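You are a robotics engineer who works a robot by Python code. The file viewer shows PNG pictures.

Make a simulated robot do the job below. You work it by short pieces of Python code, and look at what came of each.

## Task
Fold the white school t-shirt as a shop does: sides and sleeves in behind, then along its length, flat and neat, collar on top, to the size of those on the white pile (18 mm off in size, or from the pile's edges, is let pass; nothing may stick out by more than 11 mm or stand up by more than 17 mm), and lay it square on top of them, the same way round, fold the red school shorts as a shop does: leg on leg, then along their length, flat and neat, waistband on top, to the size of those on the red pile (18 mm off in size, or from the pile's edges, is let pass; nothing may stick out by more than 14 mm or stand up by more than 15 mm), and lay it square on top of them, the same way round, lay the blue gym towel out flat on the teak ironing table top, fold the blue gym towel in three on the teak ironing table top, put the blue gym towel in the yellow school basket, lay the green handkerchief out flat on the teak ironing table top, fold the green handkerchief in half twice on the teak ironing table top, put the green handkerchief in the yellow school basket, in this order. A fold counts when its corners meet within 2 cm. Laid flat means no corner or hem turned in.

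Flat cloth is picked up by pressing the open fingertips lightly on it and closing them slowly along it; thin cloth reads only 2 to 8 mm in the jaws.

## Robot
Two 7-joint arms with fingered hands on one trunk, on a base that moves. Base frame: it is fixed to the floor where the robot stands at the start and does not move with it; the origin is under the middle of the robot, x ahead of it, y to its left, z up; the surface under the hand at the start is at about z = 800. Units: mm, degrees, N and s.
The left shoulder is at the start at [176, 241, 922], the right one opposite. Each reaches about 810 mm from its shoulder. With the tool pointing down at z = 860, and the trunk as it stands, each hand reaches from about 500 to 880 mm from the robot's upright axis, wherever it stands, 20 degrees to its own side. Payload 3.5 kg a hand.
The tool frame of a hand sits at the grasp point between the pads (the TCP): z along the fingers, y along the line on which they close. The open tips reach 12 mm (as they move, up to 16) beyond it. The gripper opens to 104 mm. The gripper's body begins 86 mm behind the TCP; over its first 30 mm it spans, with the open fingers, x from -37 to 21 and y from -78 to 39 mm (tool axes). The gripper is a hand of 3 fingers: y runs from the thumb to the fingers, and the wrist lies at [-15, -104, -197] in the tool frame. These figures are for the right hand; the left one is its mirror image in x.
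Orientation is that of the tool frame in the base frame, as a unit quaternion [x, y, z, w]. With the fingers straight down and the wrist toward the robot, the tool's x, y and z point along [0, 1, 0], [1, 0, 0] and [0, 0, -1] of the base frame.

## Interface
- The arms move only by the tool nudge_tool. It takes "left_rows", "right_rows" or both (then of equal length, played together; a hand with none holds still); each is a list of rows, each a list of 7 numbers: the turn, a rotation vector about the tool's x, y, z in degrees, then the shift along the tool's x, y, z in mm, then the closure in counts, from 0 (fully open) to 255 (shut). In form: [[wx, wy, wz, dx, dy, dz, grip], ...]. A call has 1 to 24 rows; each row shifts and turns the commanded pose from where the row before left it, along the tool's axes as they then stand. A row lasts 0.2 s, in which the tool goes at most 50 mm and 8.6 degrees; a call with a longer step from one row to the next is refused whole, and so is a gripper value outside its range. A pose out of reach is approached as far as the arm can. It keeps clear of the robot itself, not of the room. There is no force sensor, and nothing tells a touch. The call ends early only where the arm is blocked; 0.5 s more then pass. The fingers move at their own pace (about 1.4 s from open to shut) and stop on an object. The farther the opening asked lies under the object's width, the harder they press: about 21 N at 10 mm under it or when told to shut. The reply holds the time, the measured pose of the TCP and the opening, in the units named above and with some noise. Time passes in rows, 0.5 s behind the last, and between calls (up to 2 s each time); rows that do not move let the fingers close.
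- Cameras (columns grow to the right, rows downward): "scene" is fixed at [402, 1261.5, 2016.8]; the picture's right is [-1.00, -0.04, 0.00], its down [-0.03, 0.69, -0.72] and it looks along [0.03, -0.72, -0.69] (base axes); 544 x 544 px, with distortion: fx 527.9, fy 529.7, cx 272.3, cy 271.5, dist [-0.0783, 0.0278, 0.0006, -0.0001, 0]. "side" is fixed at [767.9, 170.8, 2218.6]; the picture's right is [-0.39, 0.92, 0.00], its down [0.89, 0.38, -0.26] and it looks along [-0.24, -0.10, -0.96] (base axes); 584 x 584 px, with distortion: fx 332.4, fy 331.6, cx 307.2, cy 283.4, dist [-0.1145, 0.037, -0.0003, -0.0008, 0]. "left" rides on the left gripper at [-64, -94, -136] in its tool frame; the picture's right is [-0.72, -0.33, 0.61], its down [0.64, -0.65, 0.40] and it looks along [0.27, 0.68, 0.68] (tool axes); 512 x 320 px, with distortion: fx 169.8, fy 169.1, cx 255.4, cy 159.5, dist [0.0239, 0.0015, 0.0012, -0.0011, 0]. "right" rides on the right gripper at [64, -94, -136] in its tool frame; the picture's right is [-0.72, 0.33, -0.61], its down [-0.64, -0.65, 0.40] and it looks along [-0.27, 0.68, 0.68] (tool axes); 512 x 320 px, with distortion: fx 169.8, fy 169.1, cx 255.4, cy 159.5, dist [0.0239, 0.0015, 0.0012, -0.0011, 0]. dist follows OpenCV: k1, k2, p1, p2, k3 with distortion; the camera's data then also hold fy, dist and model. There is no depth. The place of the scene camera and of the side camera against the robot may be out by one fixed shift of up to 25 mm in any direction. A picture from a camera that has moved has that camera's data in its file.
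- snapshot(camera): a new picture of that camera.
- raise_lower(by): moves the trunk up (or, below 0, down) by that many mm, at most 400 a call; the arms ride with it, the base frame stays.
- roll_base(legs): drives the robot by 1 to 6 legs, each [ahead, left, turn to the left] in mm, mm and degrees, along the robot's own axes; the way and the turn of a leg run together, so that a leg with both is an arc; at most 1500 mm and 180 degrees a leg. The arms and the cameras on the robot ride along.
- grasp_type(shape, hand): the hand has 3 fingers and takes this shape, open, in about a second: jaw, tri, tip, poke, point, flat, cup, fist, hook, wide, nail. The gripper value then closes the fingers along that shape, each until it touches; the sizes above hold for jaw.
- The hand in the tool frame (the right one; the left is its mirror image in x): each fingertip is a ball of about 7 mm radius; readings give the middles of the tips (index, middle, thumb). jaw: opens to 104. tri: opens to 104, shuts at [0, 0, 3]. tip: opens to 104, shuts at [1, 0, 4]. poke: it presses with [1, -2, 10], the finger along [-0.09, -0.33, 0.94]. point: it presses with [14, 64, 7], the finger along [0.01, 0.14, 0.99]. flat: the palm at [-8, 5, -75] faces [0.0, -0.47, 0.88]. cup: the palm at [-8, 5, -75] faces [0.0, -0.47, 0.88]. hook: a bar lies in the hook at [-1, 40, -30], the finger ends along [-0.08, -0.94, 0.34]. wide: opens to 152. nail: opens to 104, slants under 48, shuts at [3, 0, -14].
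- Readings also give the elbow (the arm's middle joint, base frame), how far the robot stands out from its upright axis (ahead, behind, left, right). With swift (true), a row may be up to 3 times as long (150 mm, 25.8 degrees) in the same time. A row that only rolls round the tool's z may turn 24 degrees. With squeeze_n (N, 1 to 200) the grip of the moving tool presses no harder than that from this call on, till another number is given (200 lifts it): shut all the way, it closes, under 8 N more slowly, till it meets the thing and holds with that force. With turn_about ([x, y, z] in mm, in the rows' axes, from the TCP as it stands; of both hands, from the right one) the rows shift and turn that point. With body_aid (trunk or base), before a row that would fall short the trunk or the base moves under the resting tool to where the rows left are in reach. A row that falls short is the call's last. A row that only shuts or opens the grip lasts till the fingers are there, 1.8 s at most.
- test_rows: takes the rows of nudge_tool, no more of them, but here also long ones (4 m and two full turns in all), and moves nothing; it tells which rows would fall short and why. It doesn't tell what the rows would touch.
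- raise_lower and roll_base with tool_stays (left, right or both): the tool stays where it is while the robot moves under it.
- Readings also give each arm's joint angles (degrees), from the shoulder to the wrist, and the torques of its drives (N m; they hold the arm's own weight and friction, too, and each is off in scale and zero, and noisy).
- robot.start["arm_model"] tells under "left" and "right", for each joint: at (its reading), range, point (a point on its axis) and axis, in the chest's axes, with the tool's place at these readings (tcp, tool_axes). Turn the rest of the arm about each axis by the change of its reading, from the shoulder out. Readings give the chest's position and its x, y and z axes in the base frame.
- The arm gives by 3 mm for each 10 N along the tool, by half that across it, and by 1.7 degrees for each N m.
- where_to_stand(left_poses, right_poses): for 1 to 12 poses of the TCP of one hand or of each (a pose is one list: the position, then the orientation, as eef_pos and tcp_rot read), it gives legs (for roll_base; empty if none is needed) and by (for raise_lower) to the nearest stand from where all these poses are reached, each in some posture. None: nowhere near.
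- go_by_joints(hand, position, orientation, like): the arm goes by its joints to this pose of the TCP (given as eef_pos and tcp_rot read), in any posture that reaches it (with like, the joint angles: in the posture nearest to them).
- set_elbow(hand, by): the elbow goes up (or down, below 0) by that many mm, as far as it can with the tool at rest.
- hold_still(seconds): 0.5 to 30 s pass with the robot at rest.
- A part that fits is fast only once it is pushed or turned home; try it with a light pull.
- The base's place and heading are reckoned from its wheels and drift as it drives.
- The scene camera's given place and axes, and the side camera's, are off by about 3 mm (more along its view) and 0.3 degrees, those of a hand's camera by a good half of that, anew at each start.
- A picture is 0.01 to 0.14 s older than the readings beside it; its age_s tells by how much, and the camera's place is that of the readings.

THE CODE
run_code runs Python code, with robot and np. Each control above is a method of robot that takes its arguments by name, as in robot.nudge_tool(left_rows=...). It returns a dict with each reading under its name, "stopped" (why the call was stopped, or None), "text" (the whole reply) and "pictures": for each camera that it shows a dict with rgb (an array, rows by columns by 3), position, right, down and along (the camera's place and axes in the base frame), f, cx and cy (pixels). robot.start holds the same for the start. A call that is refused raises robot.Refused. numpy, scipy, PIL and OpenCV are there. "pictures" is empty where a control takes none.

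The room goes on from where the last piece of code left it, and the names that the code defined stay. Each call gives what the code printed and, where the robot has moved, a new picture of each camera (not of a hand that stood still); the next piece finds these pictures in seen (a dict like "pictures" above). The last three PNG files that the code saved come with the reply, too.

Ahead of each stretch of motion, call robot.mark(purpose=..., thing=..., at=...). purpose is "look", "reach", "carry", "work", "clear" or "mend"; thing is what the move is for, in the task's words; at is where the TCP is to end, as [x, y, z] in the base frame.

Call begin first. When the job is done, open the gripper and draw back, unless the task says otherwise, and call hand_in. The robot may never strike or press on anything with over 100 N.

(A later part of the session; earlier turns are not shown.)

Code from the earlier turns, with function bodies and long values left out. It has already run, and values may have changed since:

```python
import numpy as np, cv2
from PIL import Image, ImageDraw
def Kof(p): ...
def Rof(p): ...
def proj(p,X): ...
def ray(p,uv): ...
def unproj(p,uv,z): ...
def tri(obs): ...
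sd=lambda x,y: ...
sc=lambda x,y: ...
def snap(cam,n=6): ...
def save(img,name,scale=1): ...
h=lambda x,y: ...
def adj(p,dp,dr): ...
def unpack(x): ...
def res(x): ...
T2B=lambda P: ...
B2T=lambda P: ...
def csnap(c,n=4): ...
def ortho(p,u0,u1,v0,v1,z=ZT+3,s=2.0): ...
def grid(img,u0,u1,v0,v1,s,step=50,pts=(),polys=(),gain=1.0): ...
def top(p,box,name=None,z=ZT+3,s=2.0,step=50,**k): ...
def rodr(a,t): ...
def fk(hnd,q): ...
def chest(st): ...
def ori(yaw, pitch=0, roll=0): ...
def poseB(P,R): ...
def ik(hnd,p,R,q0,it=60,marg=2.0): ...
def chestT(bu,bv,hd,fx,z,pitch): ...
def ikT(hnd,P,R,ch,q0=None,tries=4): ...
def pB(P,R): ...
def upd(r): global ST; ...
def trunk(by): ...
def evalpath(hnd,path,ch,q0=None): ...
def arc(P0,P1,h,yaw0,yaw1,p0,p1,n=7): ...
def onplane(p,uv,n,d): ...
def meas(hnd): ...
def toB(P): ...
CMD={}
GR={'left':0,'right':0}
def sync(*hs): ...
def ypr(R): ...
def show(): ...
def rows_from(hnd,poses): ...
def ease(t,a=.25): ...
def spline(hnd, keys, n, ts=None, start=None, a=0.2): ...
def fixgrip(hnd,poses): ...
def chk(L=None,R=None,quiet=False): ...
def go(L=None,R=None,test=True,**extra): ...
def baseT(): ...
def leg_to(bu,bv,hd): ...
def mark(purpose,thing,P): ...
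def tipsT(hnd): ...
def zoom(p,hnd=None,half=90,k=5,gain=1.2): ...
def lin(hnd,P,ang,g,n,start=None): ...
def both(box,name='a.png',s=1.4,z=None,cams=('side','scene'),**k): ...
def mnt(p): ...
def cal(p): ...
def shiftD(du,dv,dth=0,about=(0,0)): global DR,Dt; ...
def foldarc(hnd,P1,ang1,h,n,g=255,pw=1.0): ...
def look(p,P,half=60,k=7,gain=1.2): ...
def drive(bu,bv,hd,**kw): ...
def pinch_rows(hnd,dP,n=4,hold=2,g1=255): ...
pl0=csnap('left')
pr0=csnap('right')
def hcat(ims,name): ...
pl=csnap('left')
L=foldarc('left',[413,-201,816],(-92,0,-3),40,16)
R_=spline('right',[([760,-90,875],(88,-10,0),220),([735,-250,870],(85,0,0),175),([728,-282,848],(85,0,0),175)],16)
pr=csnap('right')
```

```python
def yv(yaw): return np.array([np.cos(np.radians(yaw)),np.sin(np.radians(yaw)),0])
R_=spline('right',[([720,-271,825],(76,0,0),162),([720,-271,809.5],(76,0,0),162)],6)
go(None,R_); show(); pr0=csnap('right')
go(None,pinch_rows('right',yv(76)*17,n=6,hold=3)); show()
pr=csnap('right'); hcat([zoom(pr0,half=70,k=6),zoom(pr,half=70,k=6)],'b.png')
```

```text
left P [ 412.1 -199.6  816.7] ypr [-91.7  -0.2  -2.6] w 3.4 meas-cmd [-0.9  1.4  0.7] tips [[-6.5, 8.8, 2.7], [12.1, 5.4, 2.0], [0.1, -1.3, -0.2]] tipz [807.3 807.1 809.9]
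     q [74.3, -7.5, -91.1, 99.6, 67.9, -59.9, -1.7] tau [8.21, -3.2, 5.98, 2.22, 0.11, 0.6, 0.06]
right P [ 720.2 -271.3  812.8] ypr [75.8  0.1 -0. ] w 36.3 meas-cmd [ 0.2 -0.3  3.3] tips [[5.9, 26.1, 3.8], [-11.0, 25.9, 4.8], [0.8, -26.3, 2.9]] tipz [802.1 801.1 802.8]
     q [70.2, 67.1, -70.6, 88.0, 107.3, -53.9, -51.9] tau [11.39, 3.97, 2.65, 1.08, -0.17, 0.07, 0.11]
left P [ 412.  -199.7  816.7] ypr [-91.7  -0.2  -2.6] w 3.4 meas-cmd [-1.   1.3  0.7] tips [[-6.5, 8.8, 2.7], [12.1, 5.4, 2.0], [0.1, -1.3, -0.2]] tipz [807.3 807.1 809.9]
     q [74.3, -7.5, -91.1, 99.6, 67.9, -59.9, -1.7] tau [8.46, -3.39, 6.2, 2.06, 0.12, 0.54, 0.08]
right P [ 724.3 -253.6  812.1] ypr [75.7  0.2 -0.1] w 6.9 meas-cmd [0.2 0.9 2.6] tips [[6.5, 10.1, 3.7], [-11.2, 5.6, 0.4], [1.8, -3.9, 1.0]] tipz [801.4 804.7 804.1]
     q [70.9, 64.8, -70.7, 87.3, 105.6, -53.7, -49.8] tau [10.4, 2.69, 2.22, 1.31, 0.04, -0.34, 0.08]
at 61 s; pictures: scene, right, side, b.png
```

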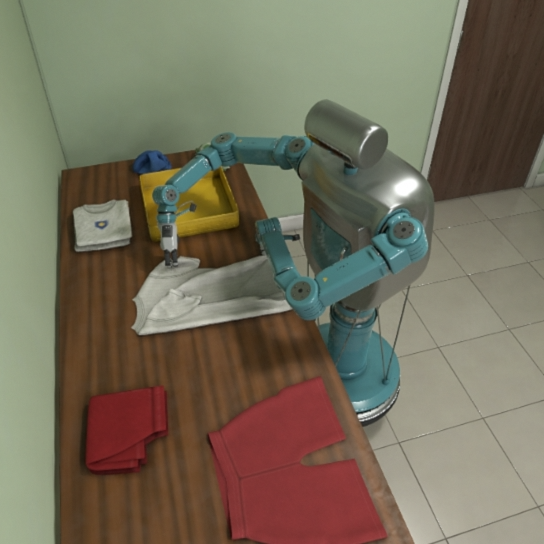

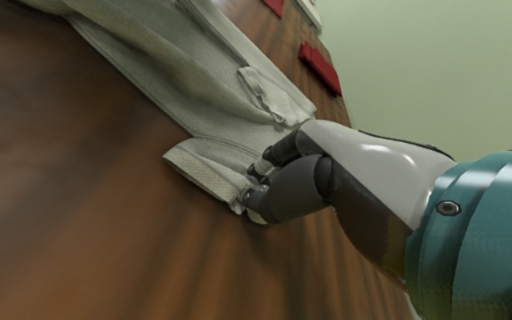

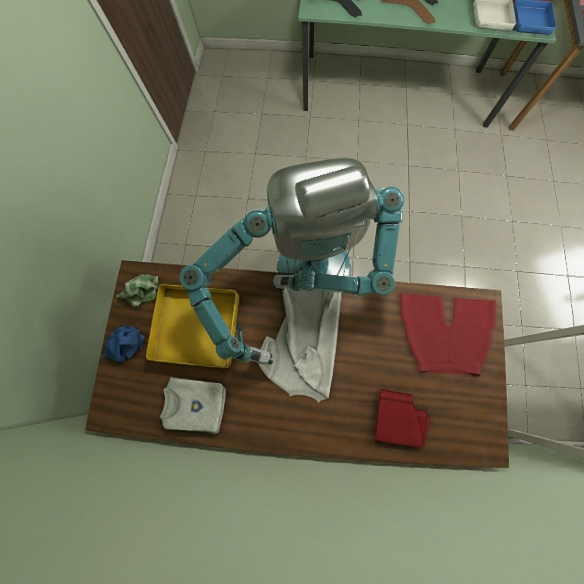

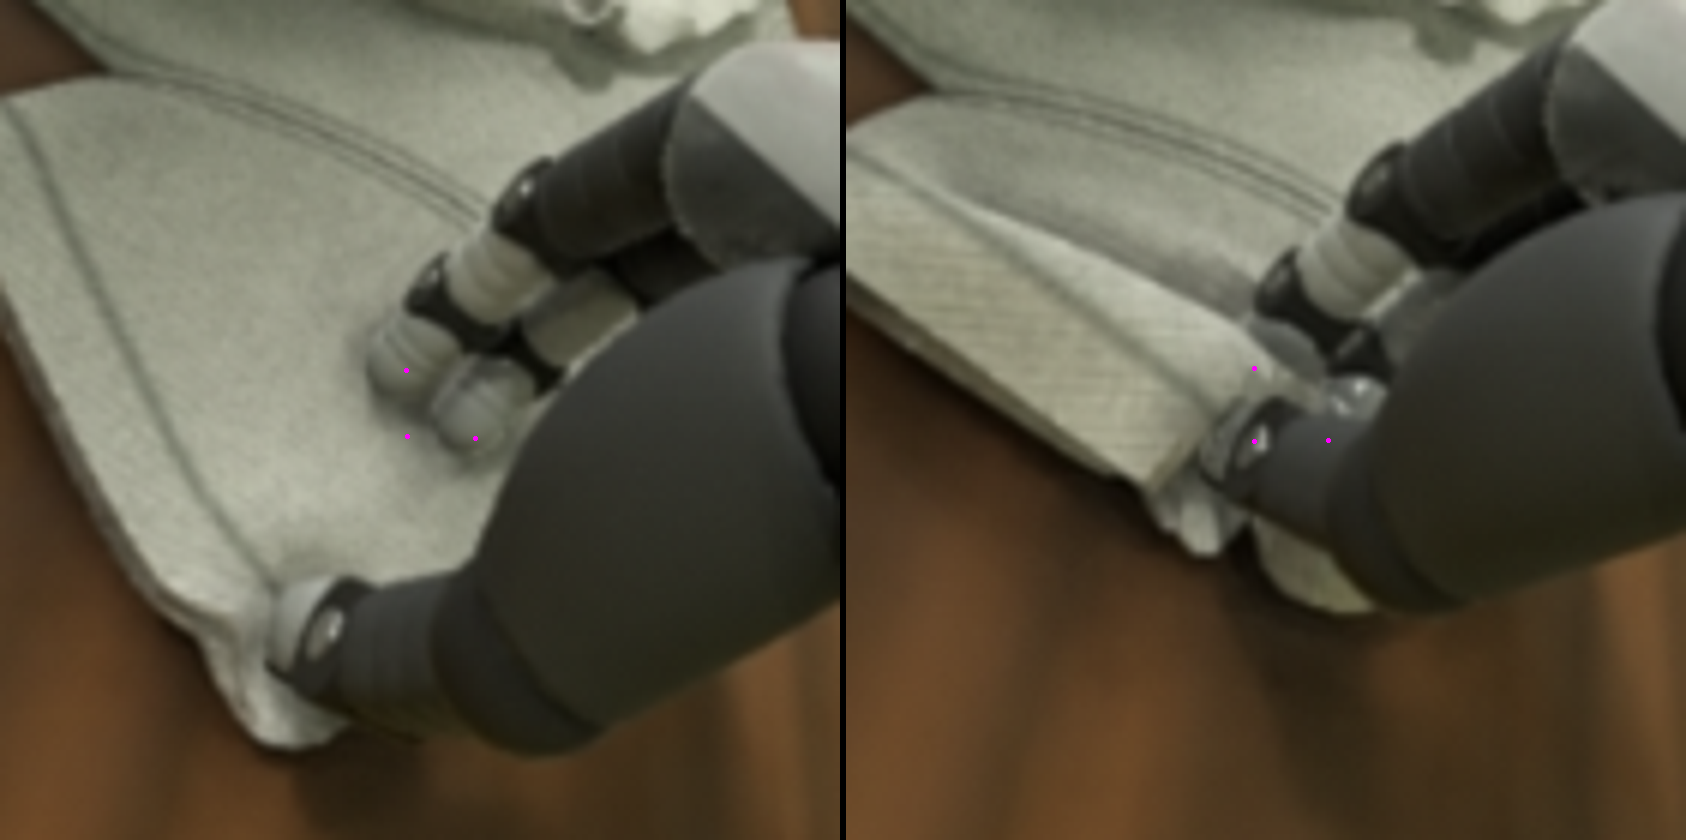

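```python
R_=spline('right',[([735,-262,824],(80,0,0),255),([764,-283,824],(88,0,0),255)],9)
go(None,R_); show()
pr=csnap('right'); zoom(pr,half=130,k=3).save('b.png')
ps=both((350,950,-380,120),s=1.8,pts=[meas('left')[0][:2],meas('right')[0][:2]],z=805)
```

```text
left P [ 412.5 -199.6  816.7] ypr [-91.7  -0.2  -2.6] w 3.4 meas-cmd [-0.5  1.4  0.7] tips [[-6.5, 8.8, 2.7], [12.1, 5.4, 2.0], [0.1, -1.3, -0.2]] tipz [807.3 807.1 809.9]
     q [74.3, -7.5, -91.1, 99.6, 67.9, -59.9, -1.7] tau [8.1, -3.22, 6.03, 2.33, 0.18, 0.55, 0.02]
right P [ 764.3 -282.   824.1] ypr [88.1  0.3  0.3] w 4.9 meas-cmd [0.3 1.  0.1] tips [[6.5, 10.1, 3.7], [-9.6, 5.3, 1.0], [2.1, -3.7, 0.5]] tipz [813.5 816.1 816.6]
     q [76.4, 55.8, -69.2, 63.9, 113.6, -71.1, -74.1] tau [17.49, 2.83, 3.56, 1.36, 0.22, 0.18, 0.17]
at 63 s; pictures: scene, right, side, b.png, a.png
```

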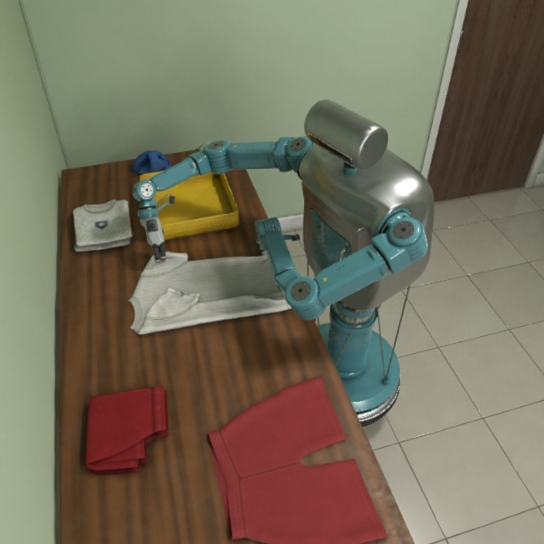

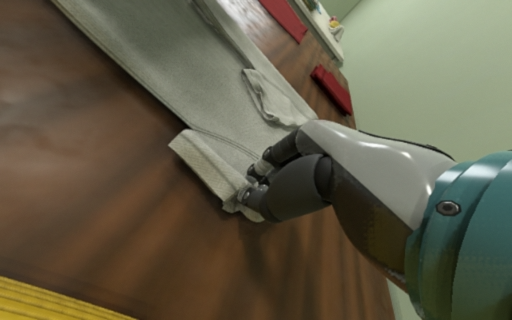

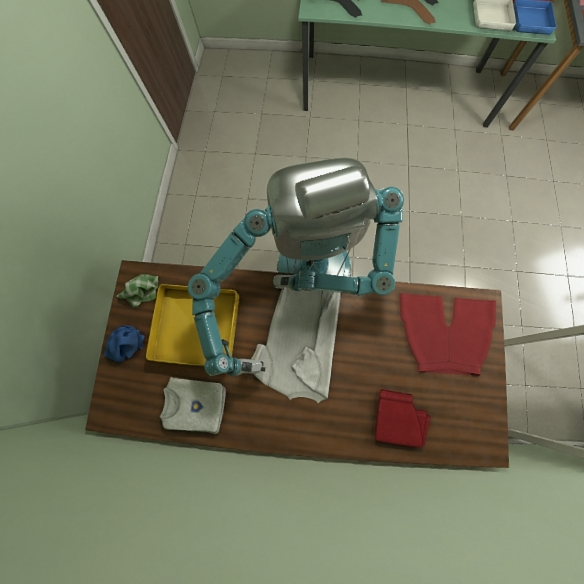

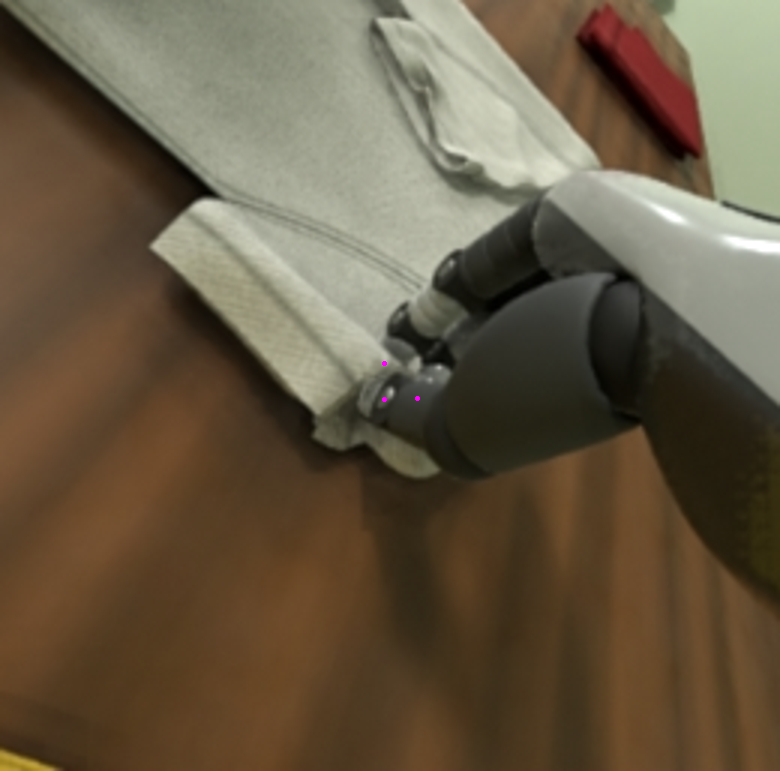

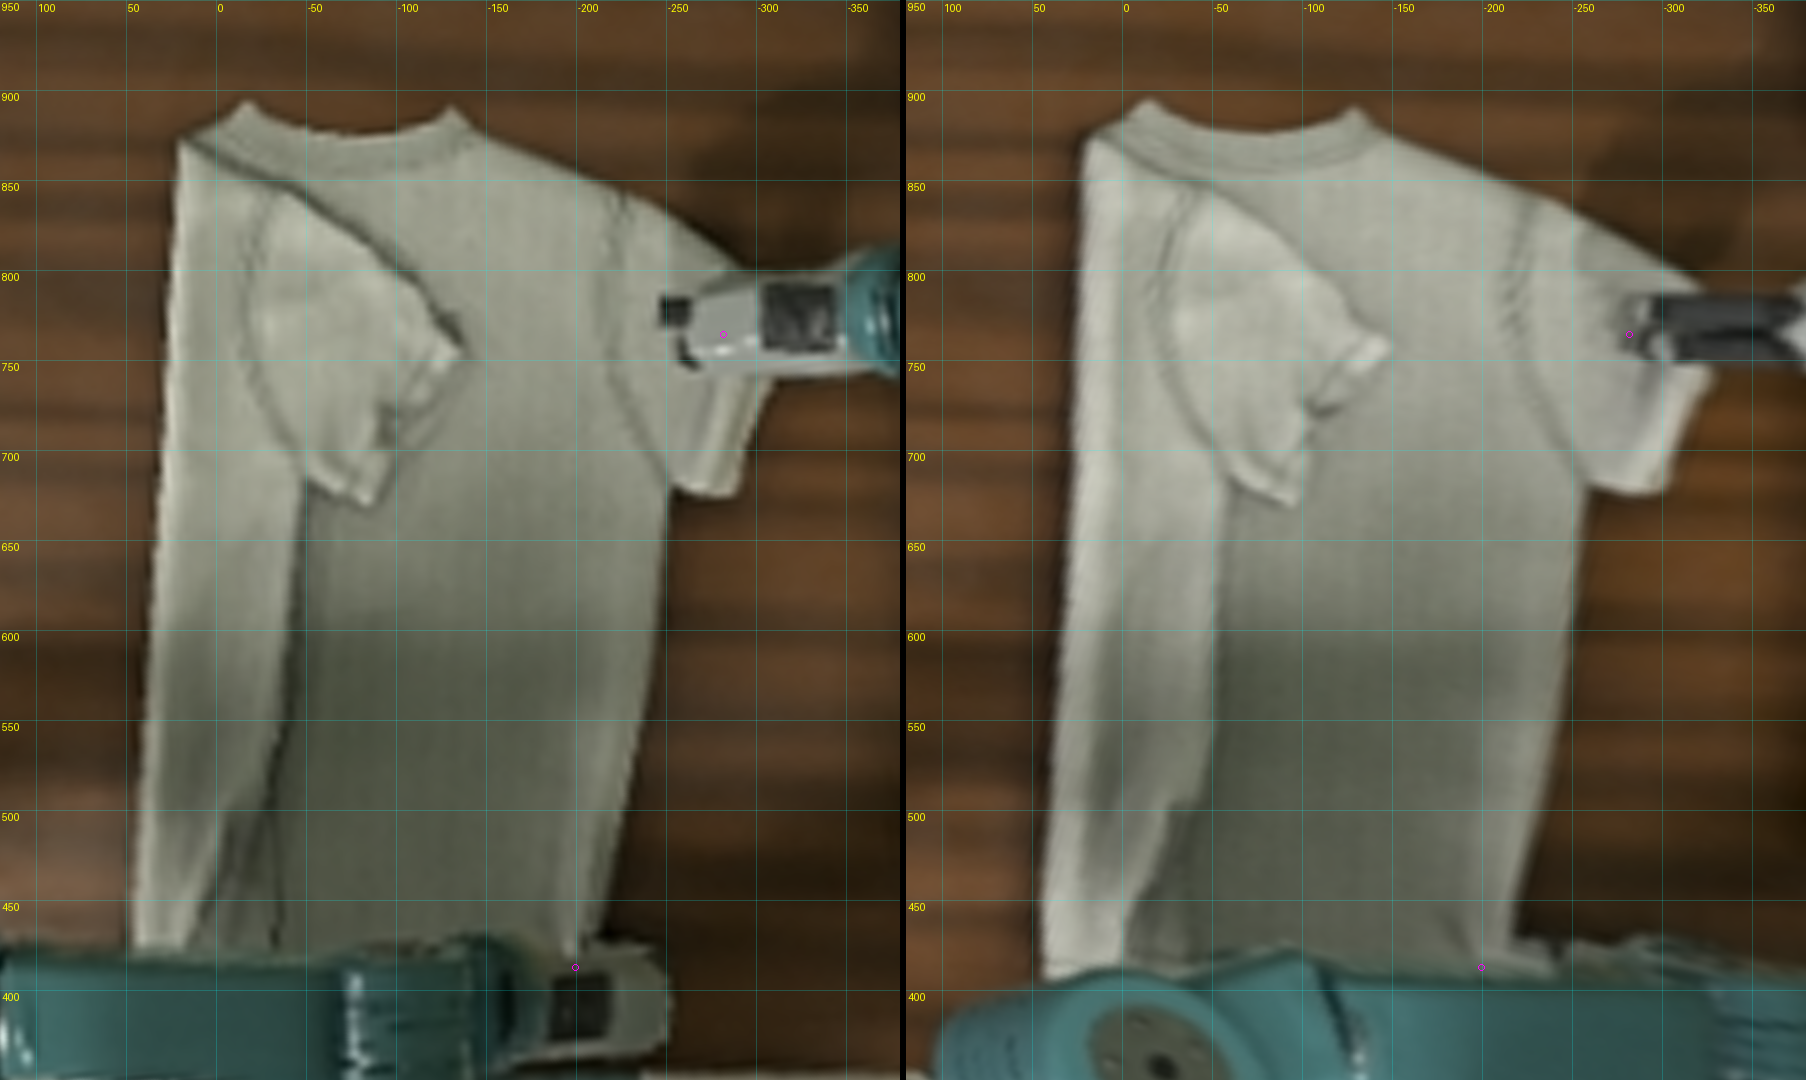

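```python
L=foldarc('left',[417,-104,821],(-93,15,-3),38,18)
R_=foldarc('right',[775,-62,829],(87,-15,0),80,18)
mark('work','white school t-shirt',[775,-62,829])
go(L,R_); show()
pl=csnap('left');pr=csnap('right'); hcat([zoom(pl,gain=1.5),zoom(pr)],'b.png')
ps=both((350,950,-300,150),s=1.8,pts=[meas('left')[0][:2],meas('right')[0][:2]],z=805)
```

```text
left P [ 417.  -104.3  822. ] ypr [-92.9  14.8  -2.9] w 3.4 meas-cmd [ 0.  -0.3  1. ] tips [[-6.5, 8.8, 2.7], [12.1, 5.4, 2.0], [0.1, -1.3, -0.2]] tipz [815.  813.8 814.9]
     q [67.0, 19.3, -84.7, 115.2, 77.5, -48.7, -21.3] tau [8.54, -0.99, 5.37, 2.86, 0.29, 0.58, 0.12]
right P [775.4 -61.3 829.7] ypr [ 87.  -14.6  -0.1] w 3.3 meas-cmd [0.4 0.7 0.7] tips [[9.3, 10.4, 4.8], [-11.2, 3.4, 2.1], [2.1, -3.7, 0.5]] tipz [815.4 819.8 823.1]
     q [89.0, 21.5, -81.2, 51.8, 93.9, -69.7, -44.8] tau [21.92, 0.12, 3.04, 1.85, 0.11, 0.38, 0.16]
at 67 s; pictures: scene, right, left, side, b.png, a.png
```

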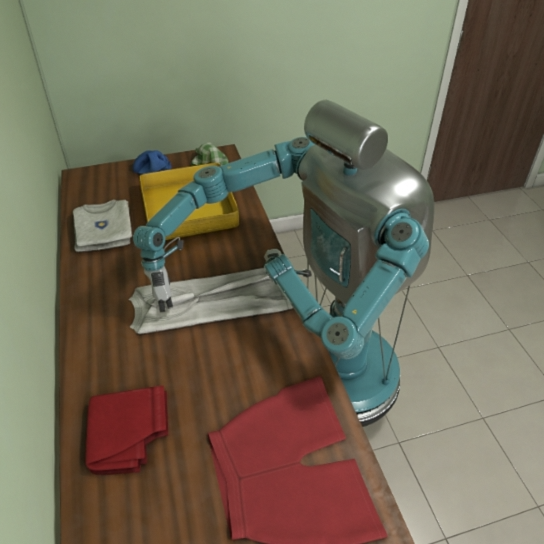

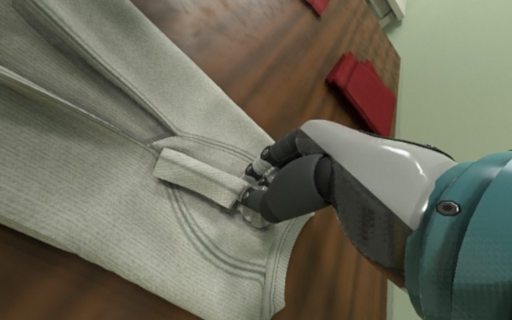

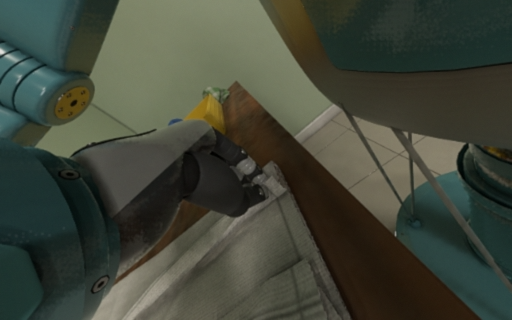

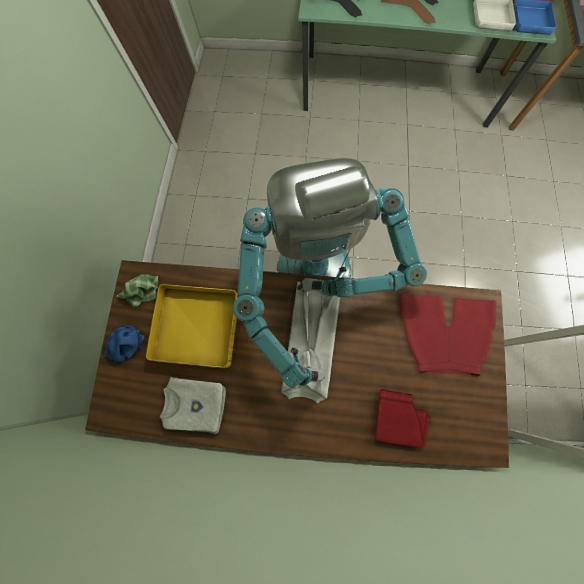

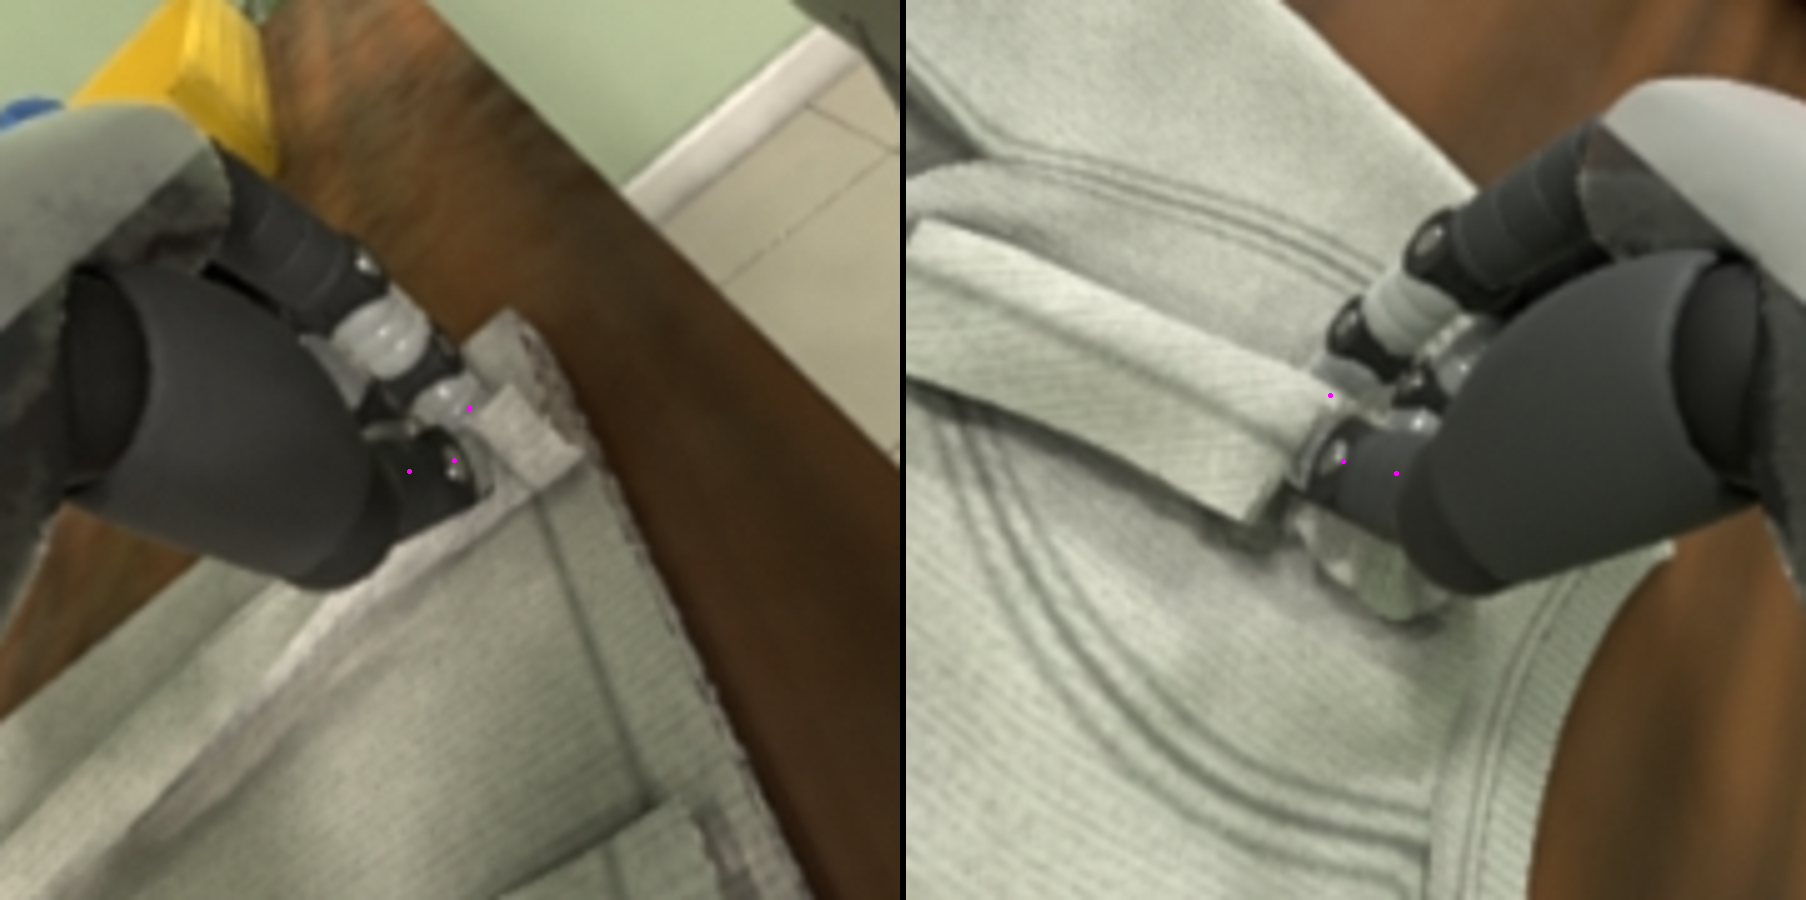

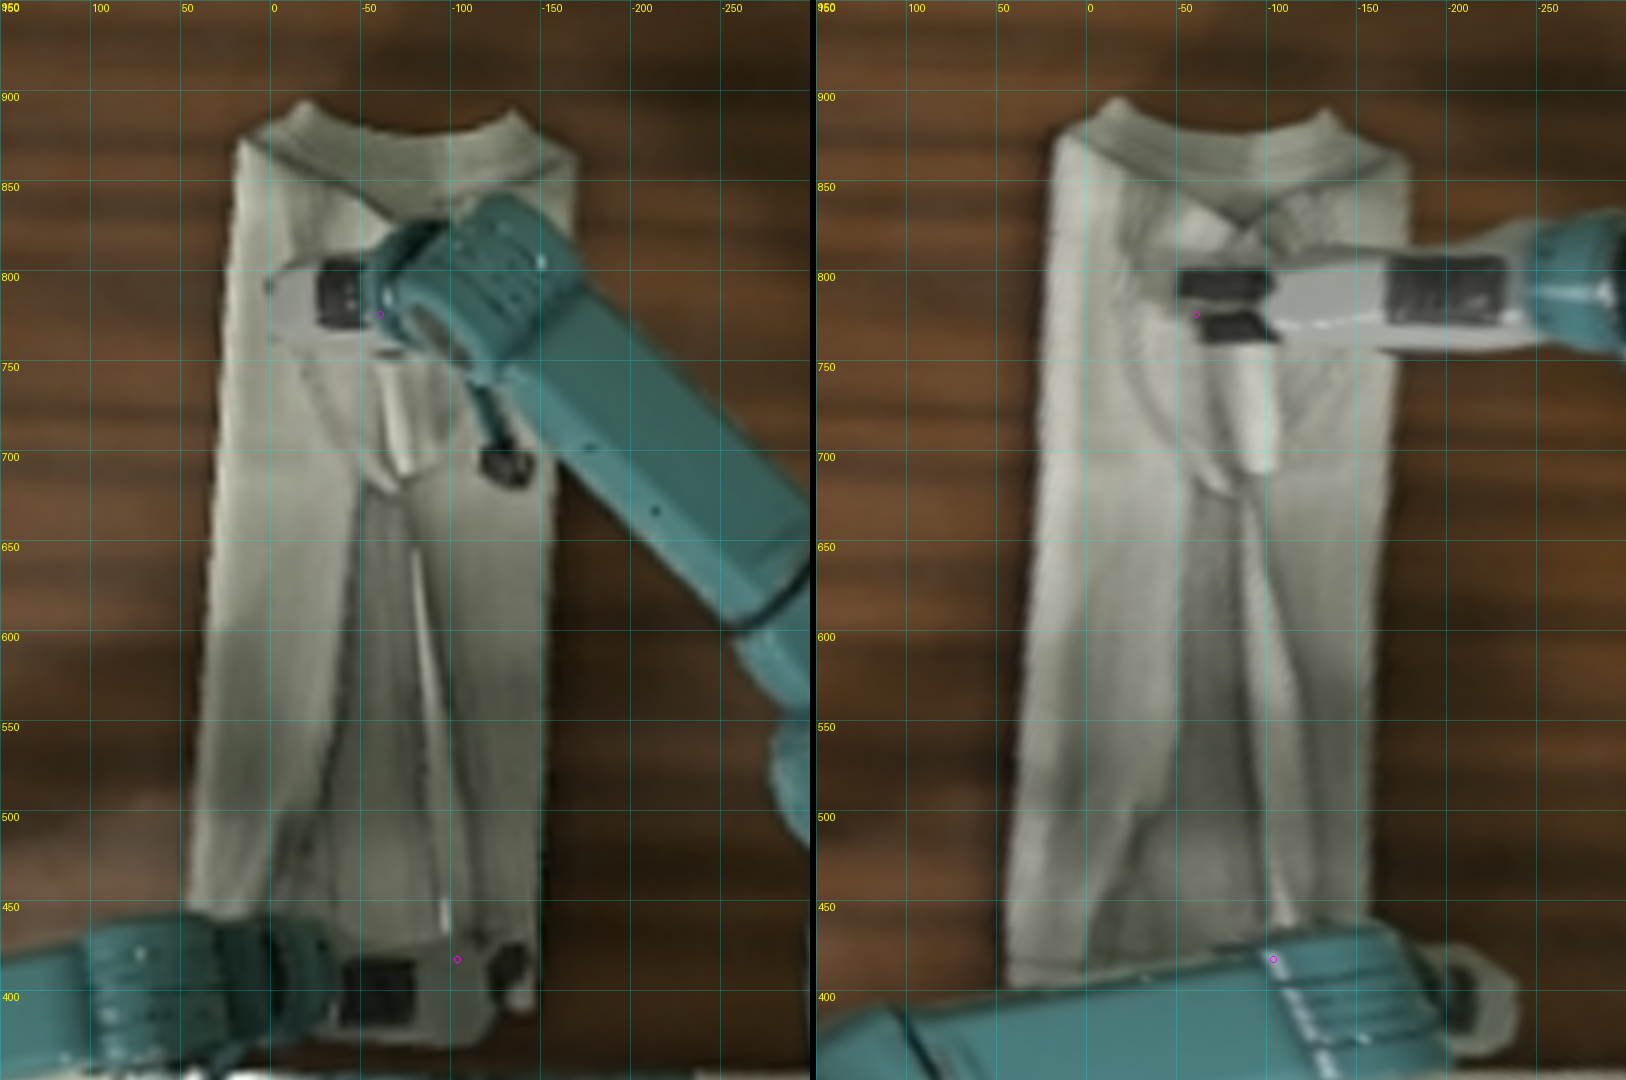

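```python
mark('clear','white school t-shirt',[773,30,865])
ts=[0,.3,.55,.8,1]
R_=spline('right',[([772,-54,828],(87,3,0),200),([770,-22,826],(87,10,0),190),([770,10,826],(87,10,0),190),([770,30,865],(87,8,0),190)],15,ts=ts,a=.1)
L=spline('left',[([417,-94,821],(-93,0,-3),205),([418,-72,821],(-93,-8,-3),195),([419,-54,821],(-93,-8,-3),195),([425,-35,860],(-93,-5,-3),195)],15,ts=ts,a=.1)
go(L,R_); show()
pl=csnap('left');pr=csnap('right'); hcat([zoom(pl,half=150,k=3,gain=1.5),zoom(pr,half=150,k=3,gain=1)],'b.png')
ps=both((350,950,-300,150),s=1.8,pts=[meas('left')[0][:2],meas('right')[0][:2]],z=805)
```

```text
left P [425.5 -34.  861.7] ypr [-92.9  -4.8  -2.9] w 23.4 meas-cmd [0.5 1.  1.7] tips [[-5.2, 18.9, 3.9], [11.0, 19.4, 4.3], [-0.3, -20.6, 3.4]] tipz [849.5 848.2 853.1]
     q [81.7, 19.7, -83.8, 120.1, 82.3, -67.5, -10.8] tau [9.58, -0.43, 6.27, 1.26, 0.23, 0.56, 0.03]
right P [770.4  29.2 866.1] ypr [86.9  8.1  0.3] w 26.1 meas-cmd [ 0.4 -0.8  1.1] tips [[6.9, 19.6, 4.3], [-11.8, 20.5, 3.5], [-0.8, -20.5, 3.0]] tipz [857.7 858.5 853.2]
     q [84.6, 20.2, -71.0, 54.0, 102.5, -58.3, -49.5] tau [22.19, -0.86, 3.36, 2.19, 0.37, 0.46, 0.11]
at 71 s; pictures: scene, right, left, side, b.png, a.png
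```

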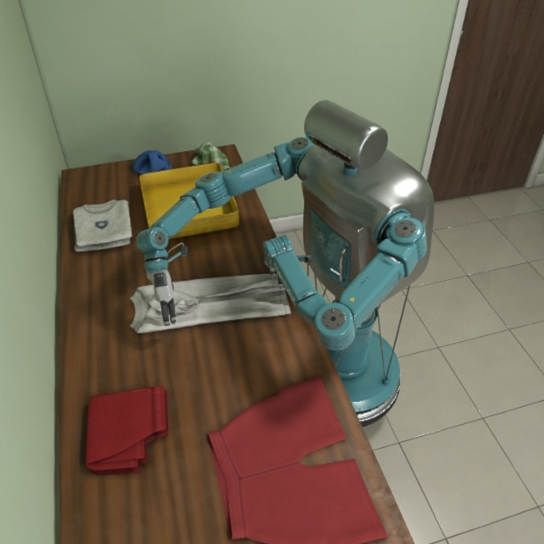

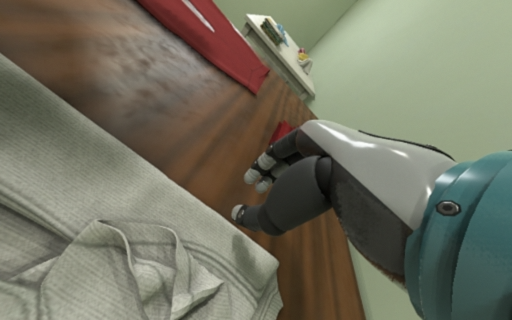

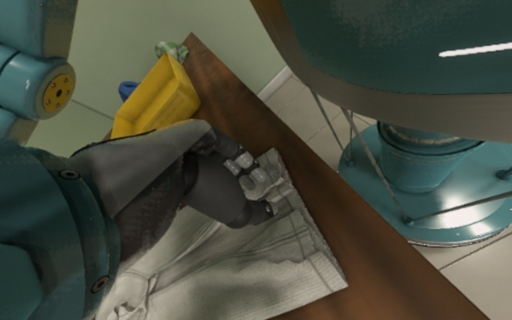

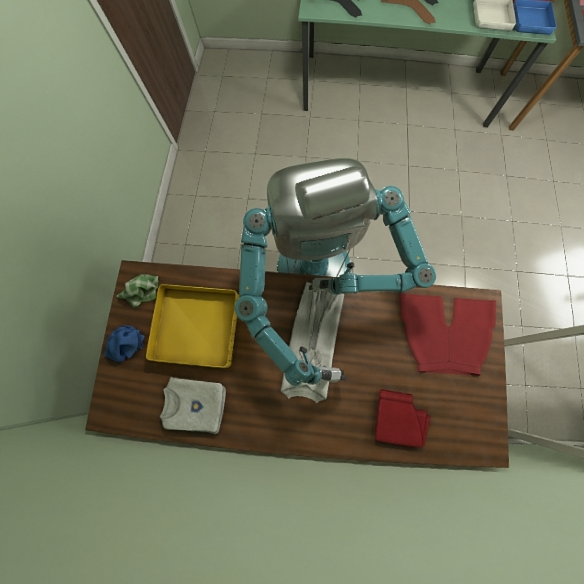

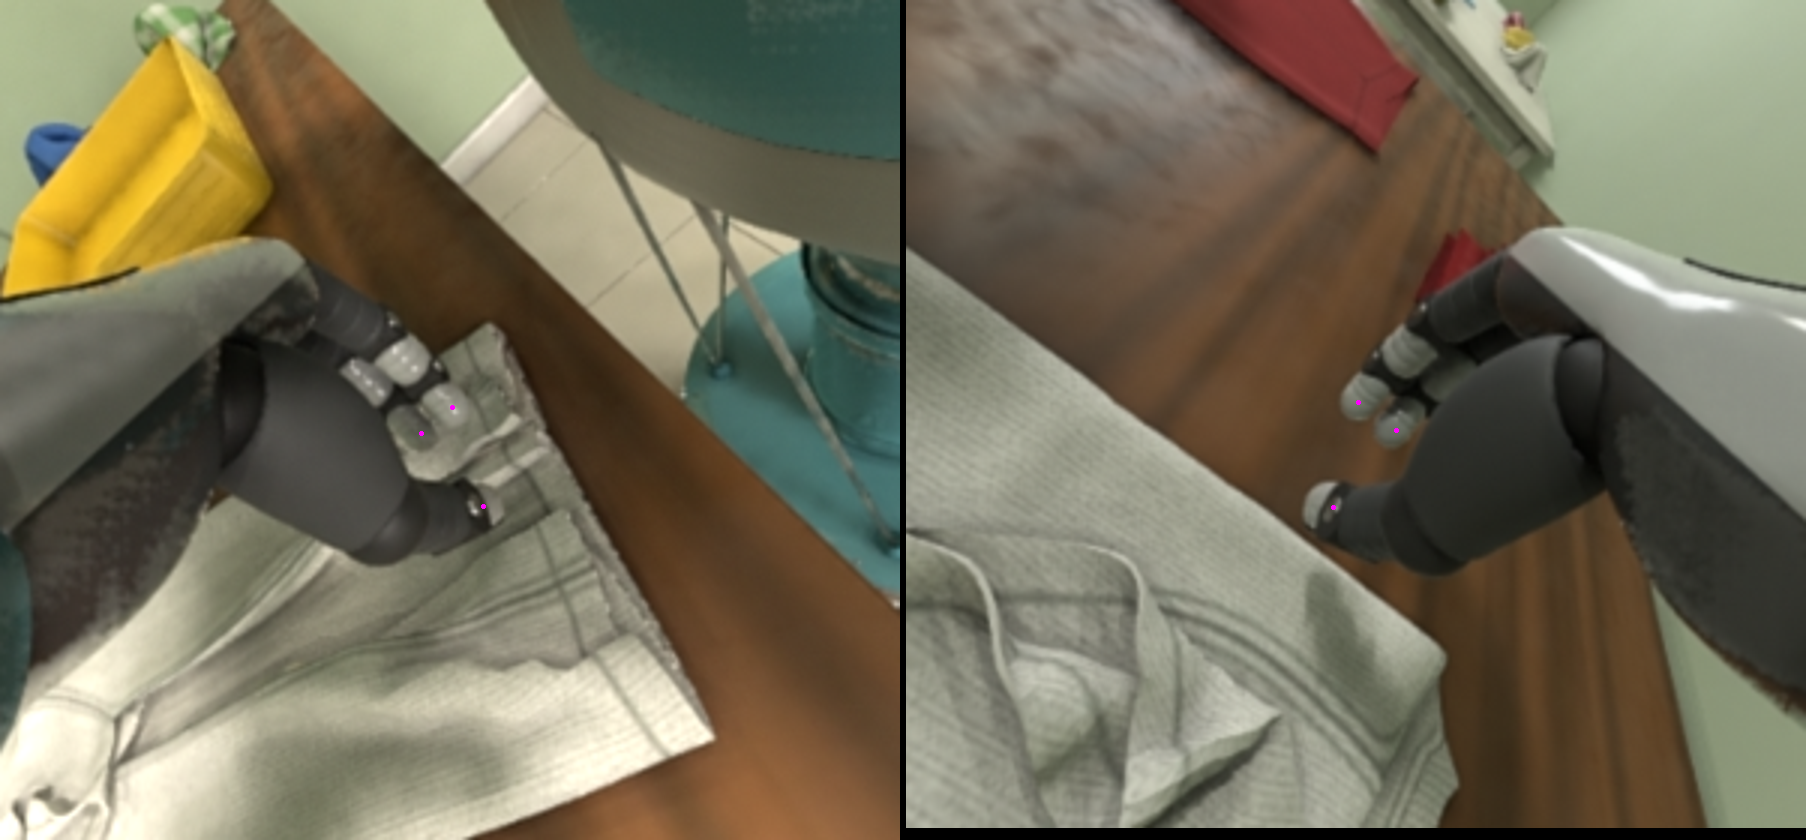

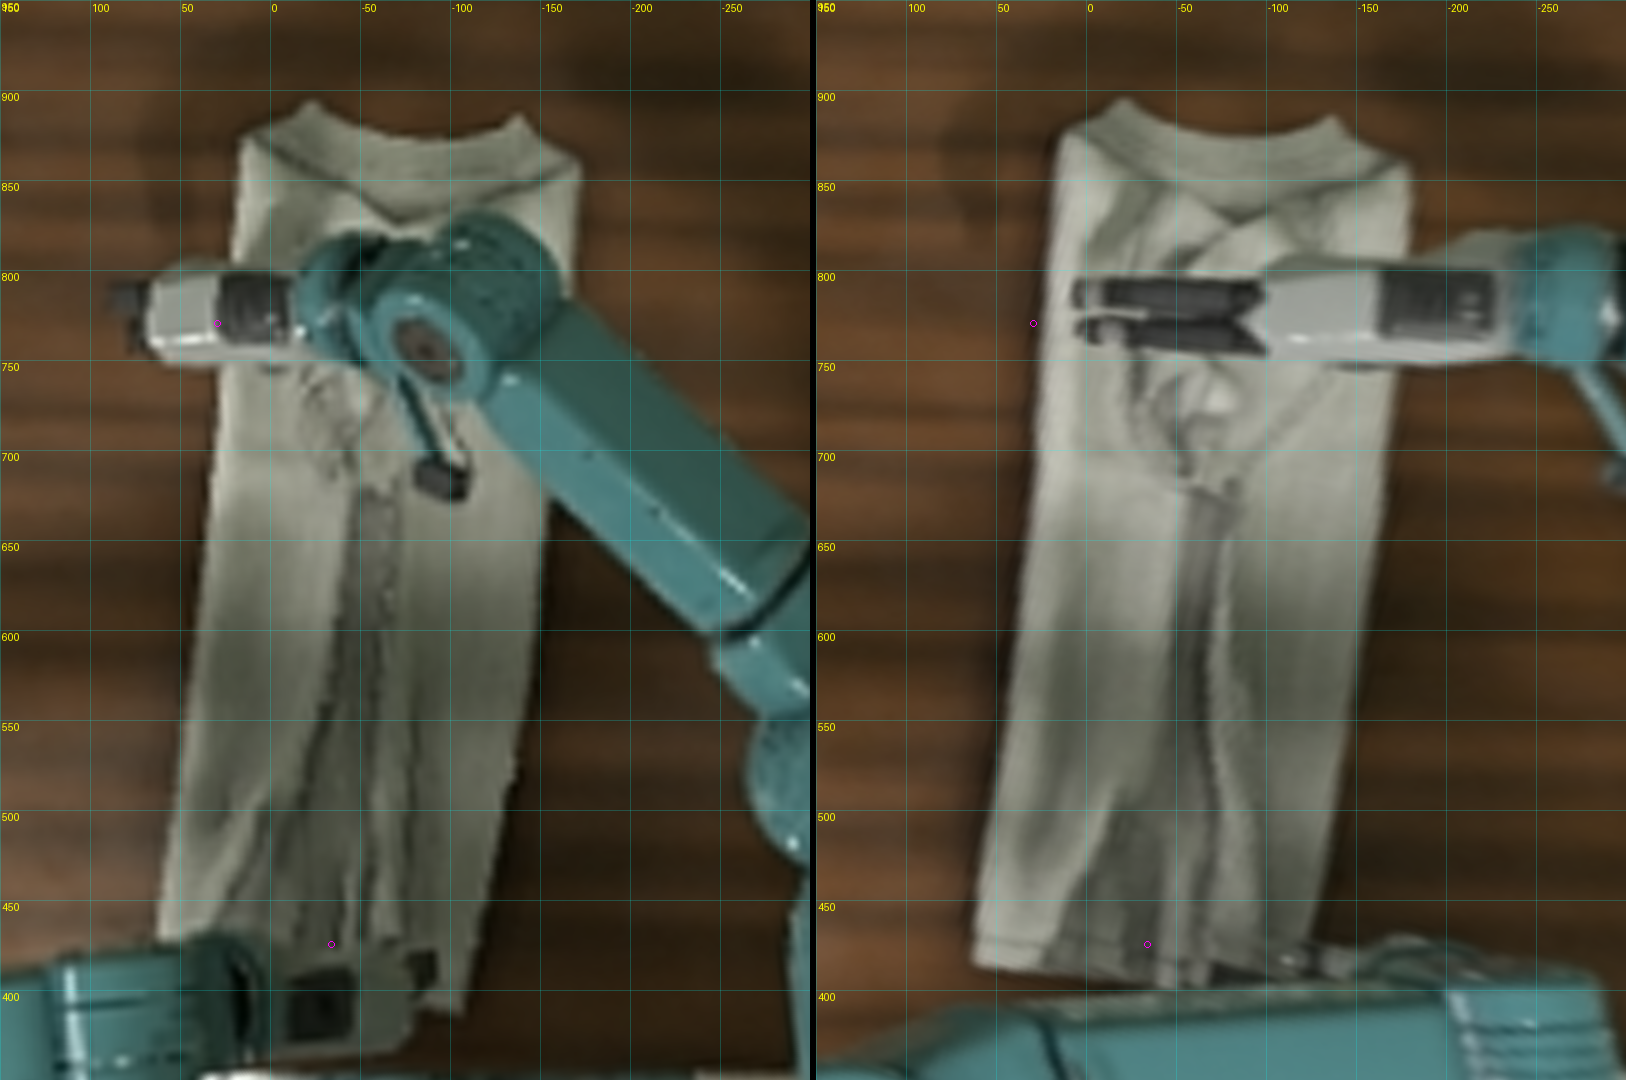

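```python
save(pr['rgb'][150:320,0:300]*1.0,'a.png',6)
save(pl['rgb'][120:320,100:380]*1.7,'b.png',6)
hcat([top(pl,(360,720,-180,100),z=806,s=3,gain=1.7,step=20),top(pr,(560,920,-180,100),z=812,s=3,step=20)],'c.png')
```

```text
at 71 s; pictures: a.png, b.png, c.png
```

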